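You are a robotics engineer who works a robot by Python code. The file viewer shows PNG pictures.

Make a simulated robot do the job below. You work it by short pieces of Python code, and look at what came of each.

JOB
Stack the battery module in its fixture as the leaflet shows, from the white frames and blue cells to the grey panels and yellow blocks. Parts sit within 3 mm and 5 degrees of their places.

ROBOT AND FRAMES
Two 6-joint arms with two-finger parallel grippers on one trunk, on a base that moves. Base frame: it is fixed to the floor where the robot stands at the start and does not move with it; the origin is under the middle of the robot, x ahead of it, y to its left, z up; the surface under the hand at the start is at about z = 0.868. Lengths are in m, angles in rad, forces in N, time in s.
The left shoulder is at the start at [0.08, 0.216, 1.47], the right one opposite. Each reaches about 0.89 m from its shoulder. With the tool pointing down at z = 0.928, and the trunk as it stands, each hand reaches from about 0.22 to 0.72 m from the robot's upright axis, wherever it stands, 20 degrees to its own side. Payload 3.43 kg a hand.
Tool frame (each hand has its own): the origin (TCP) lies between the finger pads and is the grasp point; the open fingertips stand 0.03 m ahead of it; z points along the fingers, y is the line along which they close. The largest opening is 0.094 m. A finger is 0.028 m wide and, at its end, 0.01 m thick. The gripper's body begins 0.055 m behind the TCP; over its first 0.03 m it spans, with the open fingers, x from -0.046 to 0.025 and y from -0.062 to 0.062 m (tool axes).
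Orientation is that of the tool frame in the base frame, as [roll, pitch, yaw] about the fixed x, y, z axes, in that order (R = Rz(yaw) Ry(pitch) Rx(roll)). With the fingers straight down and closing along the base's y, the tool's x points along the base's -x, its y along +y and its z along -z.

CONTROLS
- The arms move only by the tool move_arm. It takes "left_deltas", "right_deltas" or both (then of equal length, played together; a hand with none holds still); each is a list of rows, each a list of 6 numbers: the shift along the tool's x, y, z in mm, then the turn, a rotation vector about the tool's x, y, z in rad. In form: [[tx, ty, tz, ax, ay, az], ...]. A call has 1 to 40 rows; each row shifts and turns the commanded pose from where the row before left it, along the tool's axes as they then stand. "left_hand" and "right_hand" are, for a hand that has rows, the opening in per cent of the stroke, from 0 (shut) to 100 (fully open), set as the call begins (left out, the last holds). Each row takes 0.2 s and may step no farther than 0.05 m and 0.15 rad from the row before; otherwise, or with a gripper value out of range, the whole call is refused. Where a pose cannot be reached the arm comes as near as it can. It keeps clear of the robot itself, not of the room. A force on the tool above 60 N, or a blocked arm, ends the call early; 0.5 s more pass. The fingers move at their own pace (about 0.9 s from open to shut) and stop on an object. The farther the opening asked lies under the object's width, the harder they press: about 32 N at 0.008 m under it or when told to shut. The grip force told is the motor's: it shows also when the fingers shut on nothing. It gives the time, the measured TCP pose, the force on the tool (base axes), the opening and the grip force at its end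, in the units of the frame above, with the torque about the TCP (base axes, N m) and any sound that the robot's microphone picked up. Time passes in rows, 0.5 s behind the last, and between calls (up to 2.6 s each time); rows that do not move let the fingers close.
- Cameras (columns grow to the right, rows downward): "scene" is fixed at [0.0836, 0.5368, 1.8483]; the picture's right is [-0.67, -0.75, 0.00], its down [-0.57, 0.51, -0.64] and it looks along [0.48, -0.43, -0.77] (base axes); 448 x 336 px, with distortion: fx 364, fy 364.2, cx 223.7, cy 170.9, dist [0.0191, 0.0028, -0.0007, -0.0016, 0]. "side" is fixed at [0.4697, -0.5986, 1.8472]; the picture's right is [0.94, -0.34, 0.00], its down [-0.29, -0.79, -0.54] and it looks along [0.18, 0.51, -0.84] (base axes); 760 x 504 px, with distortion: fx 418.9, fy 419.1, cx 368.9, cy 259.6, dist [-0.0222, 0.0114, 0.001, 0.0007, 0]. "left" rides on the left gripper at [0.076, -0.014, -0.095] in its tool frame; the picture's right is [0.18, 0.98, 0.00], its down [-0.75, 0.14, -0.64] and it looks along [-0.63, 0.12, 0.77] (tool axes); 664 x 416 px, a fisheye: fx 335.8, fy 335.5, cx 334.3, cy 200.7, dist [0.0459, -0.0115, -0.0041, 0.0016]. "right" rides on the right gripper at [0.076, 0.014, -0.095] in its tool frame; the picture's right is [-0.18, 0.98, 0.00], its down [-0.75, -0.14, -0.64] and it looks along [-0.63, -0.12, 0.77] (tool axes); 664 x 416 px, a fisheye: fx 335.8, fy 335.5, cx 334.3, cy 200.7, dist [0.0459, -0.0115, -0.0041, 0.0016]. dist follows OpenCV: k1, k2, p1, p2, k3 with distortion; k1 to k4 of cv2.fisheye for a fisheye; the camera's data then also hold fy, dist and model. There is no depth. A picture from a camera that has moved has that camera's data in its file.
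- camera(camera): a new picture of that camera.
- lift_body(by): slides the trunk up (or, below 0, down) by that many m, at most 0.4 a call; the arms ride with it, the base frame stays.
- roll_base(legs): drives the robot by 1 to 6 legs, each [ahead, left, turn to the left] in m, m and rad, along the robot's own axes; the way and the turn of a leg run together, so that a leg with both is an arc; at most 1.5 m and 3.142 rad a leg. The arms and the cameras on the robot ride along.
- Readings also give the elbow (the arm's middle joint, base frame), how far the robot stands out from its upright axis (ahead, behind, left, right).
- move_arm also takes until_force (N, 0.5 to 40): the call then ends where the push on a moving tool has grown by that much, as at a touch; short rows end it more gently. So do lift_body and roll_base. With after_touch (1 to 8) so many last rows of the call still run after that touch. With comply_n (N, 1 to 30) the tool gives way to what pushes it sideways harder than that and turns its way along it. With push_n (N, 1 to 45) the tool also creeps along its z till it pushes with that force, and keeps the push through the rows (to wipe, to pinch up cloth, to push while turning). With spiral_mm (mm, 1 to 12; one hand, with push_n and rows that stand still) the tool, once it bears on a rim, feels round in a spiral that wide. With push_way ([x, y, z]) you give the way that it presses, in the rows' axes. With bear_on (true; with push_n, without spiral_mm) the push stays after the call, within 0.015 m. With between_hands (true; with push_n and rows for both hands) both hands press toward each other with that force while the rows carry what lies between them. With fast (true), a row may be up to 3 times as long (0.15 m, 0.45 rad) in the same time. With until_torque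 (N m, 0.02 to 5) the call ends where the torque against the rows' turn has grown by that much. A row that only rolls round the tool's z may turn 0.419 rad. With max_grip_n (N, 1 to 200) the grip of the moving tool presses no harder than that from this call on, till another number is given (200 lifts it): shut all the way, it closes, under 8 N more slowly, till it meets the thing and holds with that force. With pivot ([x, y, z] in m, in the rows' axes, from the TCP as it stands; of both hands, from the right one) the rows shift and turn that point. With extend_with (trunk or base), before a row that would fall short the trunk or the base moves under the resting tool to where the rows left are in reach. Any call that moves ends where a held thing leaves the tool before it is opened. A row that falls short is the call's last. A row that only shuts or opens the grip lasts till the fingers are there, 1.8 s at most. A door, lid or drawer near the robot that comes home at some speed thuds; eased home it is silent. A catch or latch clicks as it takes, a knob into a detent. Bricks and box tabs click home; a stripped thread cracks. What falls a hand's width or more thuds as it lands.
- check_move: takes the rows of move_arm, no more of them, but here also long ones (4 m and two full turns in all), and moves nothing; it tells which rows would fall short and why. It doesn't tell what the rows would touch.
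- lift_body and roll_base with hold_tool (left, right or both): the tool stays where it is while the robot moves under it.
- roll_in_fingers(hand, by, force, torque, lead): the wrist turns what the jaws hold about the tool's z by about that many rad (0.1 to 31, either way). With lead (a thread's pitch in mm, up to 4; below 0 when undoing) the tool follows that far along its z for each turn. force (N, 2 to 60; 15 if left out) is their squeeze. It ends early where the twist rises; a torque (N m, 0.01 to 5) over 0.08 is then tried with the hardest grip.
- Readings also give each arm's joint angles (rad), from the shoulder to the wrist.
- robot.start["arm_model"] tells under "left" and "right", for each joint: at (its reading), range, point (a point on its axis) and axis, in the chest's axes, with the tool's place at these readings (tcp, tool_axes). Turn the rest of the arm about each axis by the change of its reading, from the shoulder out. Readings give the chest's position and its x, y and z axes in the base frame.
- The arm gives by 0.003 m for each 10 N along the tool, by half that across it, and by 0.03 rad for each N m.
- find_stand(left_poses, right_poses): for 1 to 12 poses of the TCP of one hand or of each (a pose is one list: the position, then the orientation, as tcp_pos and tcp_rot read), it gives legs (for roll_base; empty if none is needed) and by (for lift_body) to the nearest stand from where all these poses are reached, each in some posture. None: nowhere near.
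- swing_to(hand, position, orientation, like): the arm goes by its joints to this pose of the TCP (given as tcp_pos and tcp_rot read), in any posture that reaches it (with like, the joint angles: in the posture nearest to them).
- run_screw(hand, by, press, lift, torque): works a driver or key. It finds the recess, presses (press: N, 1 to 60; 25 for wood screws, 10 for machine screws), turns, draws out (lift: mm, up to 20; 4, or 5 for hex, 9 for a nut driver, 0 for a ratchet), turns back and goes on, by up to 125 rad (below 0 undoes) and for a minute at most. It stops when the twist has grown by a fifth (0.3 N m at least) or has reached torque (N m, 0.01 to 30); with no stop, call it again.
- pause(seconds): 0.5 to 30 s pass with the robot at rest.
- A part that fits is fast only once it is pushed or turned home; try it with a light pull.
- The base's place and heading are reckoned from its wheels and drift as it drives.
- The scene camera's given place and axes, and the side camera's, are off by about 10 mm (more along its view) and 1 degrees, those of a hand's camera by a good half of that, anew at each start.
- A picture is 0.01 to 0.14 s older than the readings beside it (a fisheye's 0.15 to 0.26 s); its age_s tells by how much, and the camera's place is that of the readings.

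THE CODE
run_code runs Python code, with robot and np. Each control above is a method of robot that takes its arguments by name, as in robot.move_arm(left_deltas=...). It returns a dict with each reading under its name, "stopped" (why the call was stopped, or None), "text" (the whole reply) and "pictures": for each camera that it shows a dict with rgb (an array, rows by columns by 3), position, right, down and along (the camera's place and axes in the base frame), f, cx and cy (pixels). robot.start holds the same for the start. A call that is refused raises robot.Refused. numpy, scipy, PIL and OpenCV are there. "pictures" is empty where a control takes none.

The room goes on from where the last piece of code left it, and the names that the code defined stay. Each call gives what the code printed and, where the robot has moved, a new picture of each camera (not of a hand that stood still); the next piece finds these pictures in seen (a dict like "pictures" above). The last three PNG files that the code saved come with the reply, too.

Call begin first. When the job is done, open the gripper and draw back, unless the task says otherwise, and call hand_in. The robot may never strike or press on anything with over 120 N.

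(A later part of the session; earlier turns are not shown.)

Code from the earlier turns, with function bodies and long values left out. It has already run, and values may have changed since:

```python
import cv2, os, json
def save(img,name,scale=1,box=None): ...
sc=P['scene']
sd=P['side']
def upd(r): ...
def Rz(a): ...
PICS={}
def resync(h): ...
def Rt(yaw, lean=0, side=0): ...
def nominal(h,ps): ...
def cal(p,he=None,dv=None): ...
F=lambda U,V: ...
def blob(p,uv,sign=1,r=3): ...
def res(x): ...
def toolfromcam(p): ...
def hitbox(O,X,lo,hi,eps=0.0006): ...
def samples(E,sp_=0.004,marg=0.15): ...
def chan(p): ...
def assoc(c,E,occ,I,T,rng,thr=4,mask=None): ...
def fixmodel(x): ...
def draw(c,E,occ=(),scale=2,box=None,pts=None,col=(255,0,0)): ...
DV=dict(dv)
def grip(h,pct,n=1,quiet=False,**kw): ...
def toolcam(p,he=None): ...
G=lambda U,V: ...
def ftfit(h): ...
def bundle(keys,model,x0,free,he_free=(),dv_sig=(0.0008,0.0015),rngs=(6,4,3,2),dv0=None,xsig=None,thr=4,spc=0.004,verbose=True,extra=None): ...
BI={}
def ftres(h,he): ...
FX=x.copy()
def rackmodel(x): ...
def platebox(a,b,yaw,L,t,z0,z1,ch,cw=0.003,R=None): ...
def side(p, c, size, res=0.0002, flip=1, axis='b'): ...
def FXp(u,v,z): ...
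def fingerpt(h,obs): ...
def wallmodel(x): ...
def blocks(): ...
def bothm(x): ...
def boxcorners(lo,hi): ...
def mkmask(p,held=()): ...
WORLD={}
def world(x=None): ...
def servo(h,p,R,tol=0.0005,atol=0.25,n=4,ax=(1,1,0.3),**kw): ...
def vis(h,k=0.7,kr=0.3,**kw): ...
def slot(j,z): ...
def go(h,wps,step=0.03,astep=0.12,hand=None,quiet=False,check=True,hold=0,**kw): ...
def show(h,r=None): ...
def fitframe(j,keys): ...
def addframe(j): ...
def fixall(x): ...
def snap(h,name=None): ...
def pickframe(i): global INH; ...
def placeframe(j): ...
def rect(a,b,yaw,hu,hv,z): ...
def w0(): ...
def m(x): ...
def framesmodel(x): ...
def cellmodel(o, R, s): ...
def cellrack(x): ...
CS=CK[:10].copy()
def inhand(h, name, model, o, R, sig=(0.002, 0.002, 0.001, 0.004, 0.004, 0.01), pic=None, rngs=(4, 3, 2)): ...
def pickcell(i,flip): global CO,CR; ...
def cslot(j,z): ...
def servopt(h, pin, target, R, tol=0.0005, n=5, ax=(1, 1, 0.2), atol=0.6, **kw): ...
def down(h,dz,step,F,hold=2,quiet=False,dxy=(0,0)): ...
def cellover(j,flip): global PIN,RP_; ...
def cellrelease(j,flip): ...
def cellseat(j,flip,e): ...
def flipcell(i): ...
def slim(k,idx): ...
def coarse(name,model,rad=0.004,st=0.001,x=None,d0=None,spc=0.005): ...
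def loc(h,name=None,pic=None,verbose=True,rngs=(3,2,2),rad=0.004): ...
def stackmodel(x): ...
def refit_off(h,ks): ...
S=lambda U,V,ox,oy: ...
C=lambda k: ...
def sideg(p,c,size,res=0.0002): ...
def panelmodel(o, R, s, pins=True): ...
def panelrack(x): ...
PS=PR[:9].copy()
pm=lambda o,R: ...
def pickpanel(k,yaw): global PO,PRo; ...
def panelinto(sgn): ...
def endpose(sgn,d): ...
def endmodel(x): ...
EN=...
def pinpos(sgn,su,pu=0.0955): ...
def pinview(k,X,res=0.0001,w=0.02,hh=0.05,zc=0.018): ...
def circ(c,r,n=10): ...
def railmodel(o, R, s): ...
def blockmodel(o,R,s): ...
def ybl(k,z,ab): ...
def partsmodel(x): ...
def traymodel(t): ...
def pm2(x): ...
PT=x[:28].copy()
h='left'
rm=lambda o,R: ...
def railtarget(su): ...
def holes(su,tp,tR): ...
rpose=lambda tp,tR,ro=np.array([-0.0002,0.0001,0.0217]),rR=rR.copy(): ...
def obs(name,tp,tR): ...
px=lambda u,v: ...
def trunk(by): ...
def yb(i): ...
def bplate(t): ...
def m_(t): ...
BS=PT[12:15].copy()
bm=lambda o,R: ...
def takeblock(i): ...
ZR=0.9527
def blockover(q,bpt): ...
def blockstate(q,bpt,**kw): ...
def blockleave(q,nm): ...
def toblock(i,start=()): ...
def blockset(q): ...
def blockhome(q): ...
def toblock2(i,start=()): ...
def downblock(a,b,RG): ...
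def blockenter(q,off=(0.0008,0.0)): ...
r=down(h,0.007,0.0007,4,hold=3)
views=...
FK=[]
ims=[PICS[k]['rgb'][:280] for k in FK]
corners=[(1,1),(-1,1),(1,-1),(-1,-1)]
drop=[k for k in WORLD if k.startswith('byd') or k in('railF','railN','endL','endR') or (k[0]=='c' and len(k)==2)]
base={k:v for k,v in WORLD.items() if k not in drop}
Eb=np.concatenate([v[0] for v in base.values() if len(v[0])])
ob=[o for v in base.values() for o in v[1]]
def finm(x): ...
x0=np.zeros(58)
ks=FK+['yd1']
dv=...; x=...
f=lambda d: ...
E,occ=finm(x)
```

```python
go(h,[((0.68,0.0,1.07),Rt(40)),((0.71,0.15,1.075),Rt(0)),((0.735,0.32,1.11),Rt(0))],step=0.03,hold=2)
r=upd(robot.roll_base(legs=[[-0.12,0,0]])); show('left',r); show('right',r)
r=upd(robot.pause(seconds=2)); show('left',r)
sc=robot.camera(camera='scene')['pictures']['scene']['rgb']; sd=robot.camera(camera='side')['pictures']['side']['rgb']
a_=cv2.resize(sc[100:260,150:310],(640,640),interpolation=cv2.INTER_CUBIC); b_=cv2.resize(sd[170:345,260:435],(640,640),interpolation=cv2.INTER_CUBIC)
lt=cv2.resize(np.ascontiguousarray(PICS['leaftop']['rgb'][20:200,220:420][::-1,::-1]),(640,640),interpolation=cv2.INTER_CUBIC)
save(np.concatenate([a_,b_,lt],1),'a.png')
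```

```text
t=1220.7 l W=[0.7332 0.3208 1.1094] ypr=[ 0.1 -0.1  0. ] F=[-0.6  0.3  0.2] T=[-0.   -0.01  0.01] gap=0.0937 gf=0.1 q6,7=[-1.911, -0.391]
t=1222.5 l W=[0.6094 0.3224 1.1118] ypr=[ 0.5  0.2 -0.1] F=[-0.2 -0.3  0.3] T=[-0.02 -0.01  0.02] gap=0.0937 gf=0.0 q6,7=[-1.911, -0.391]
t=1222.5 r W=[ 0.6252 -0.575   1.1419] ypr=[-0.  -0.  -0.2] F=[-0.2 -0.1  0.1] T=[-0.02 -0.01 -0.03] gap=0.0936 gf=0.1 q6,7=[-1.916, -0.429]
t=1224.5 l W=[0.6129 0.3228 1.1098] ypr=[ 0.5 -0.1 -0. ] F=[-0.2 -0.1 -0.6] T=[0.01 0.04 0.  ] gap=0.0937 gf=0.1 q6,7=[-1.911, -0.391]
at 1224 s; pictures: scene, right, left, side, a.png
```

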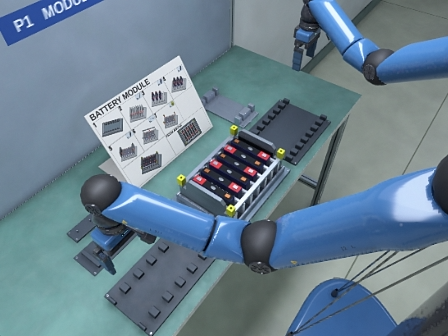

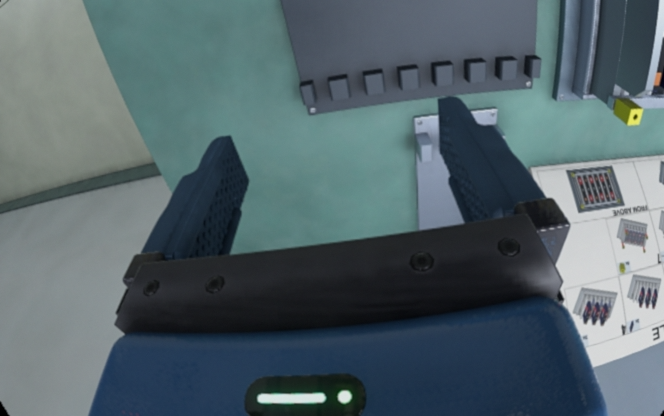

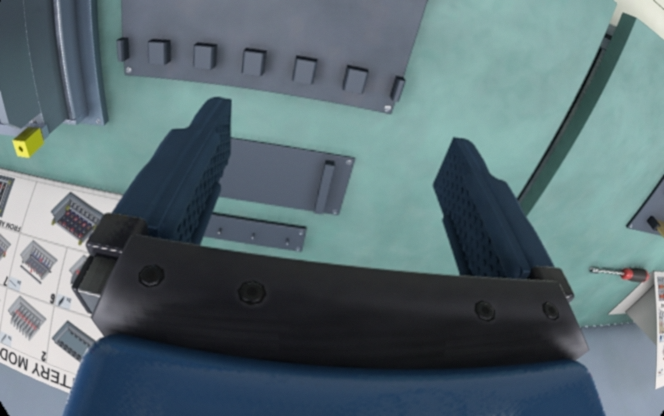

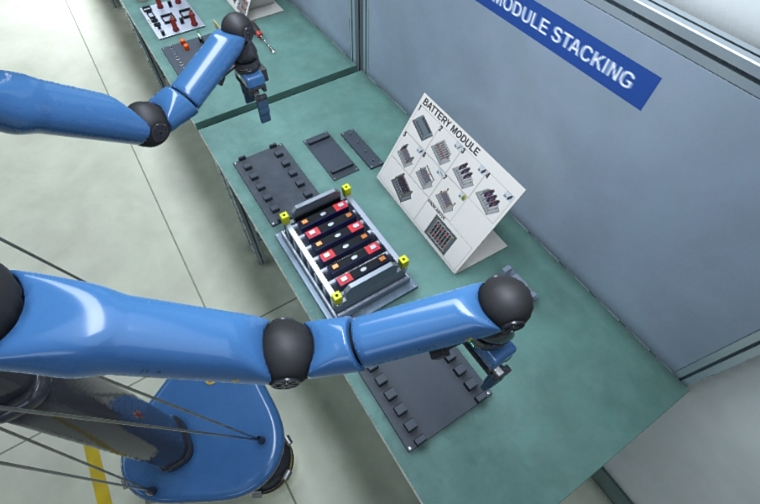

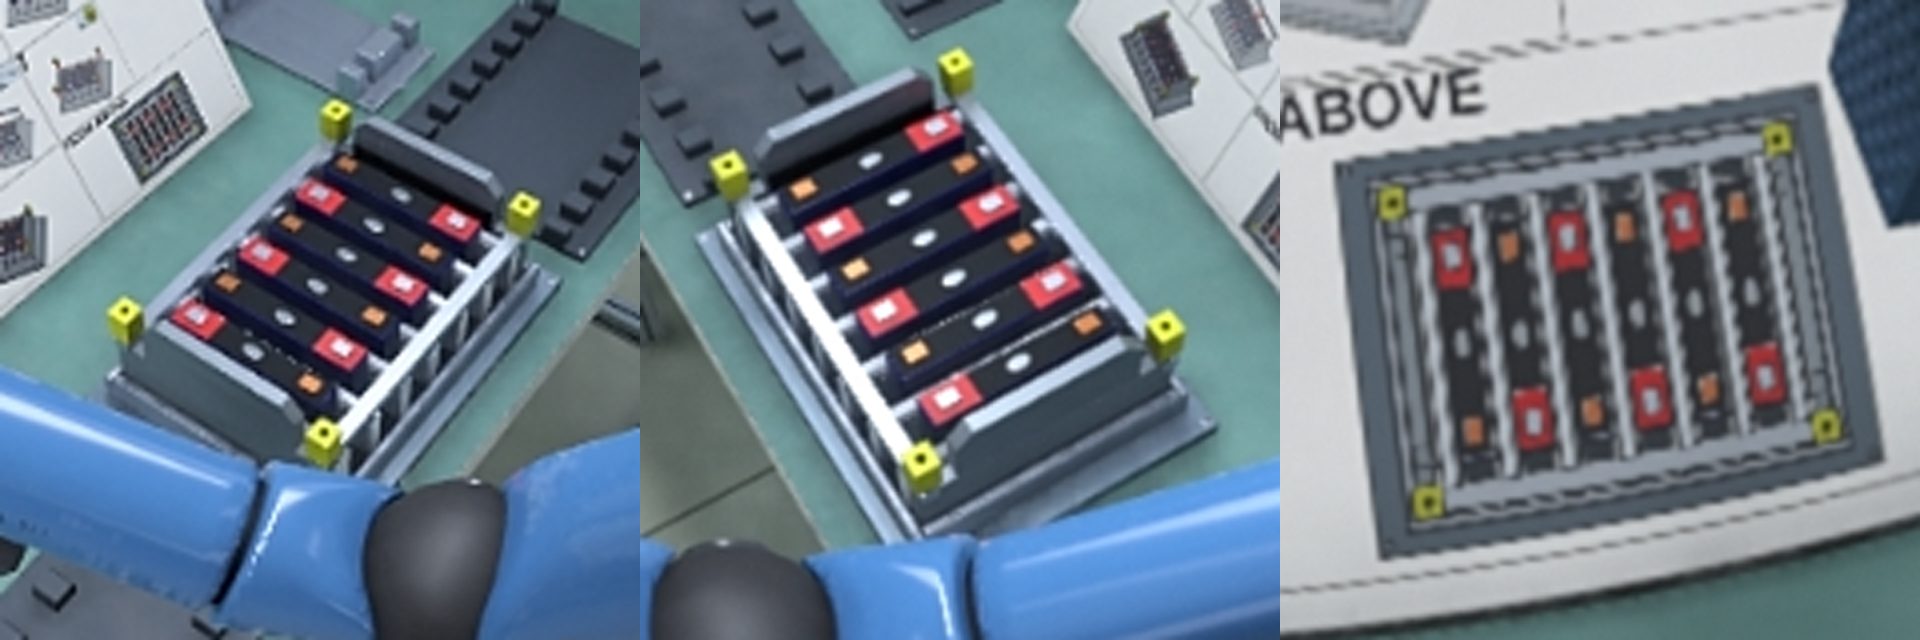

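Request:
hand_in()

```text
Handed in.
```

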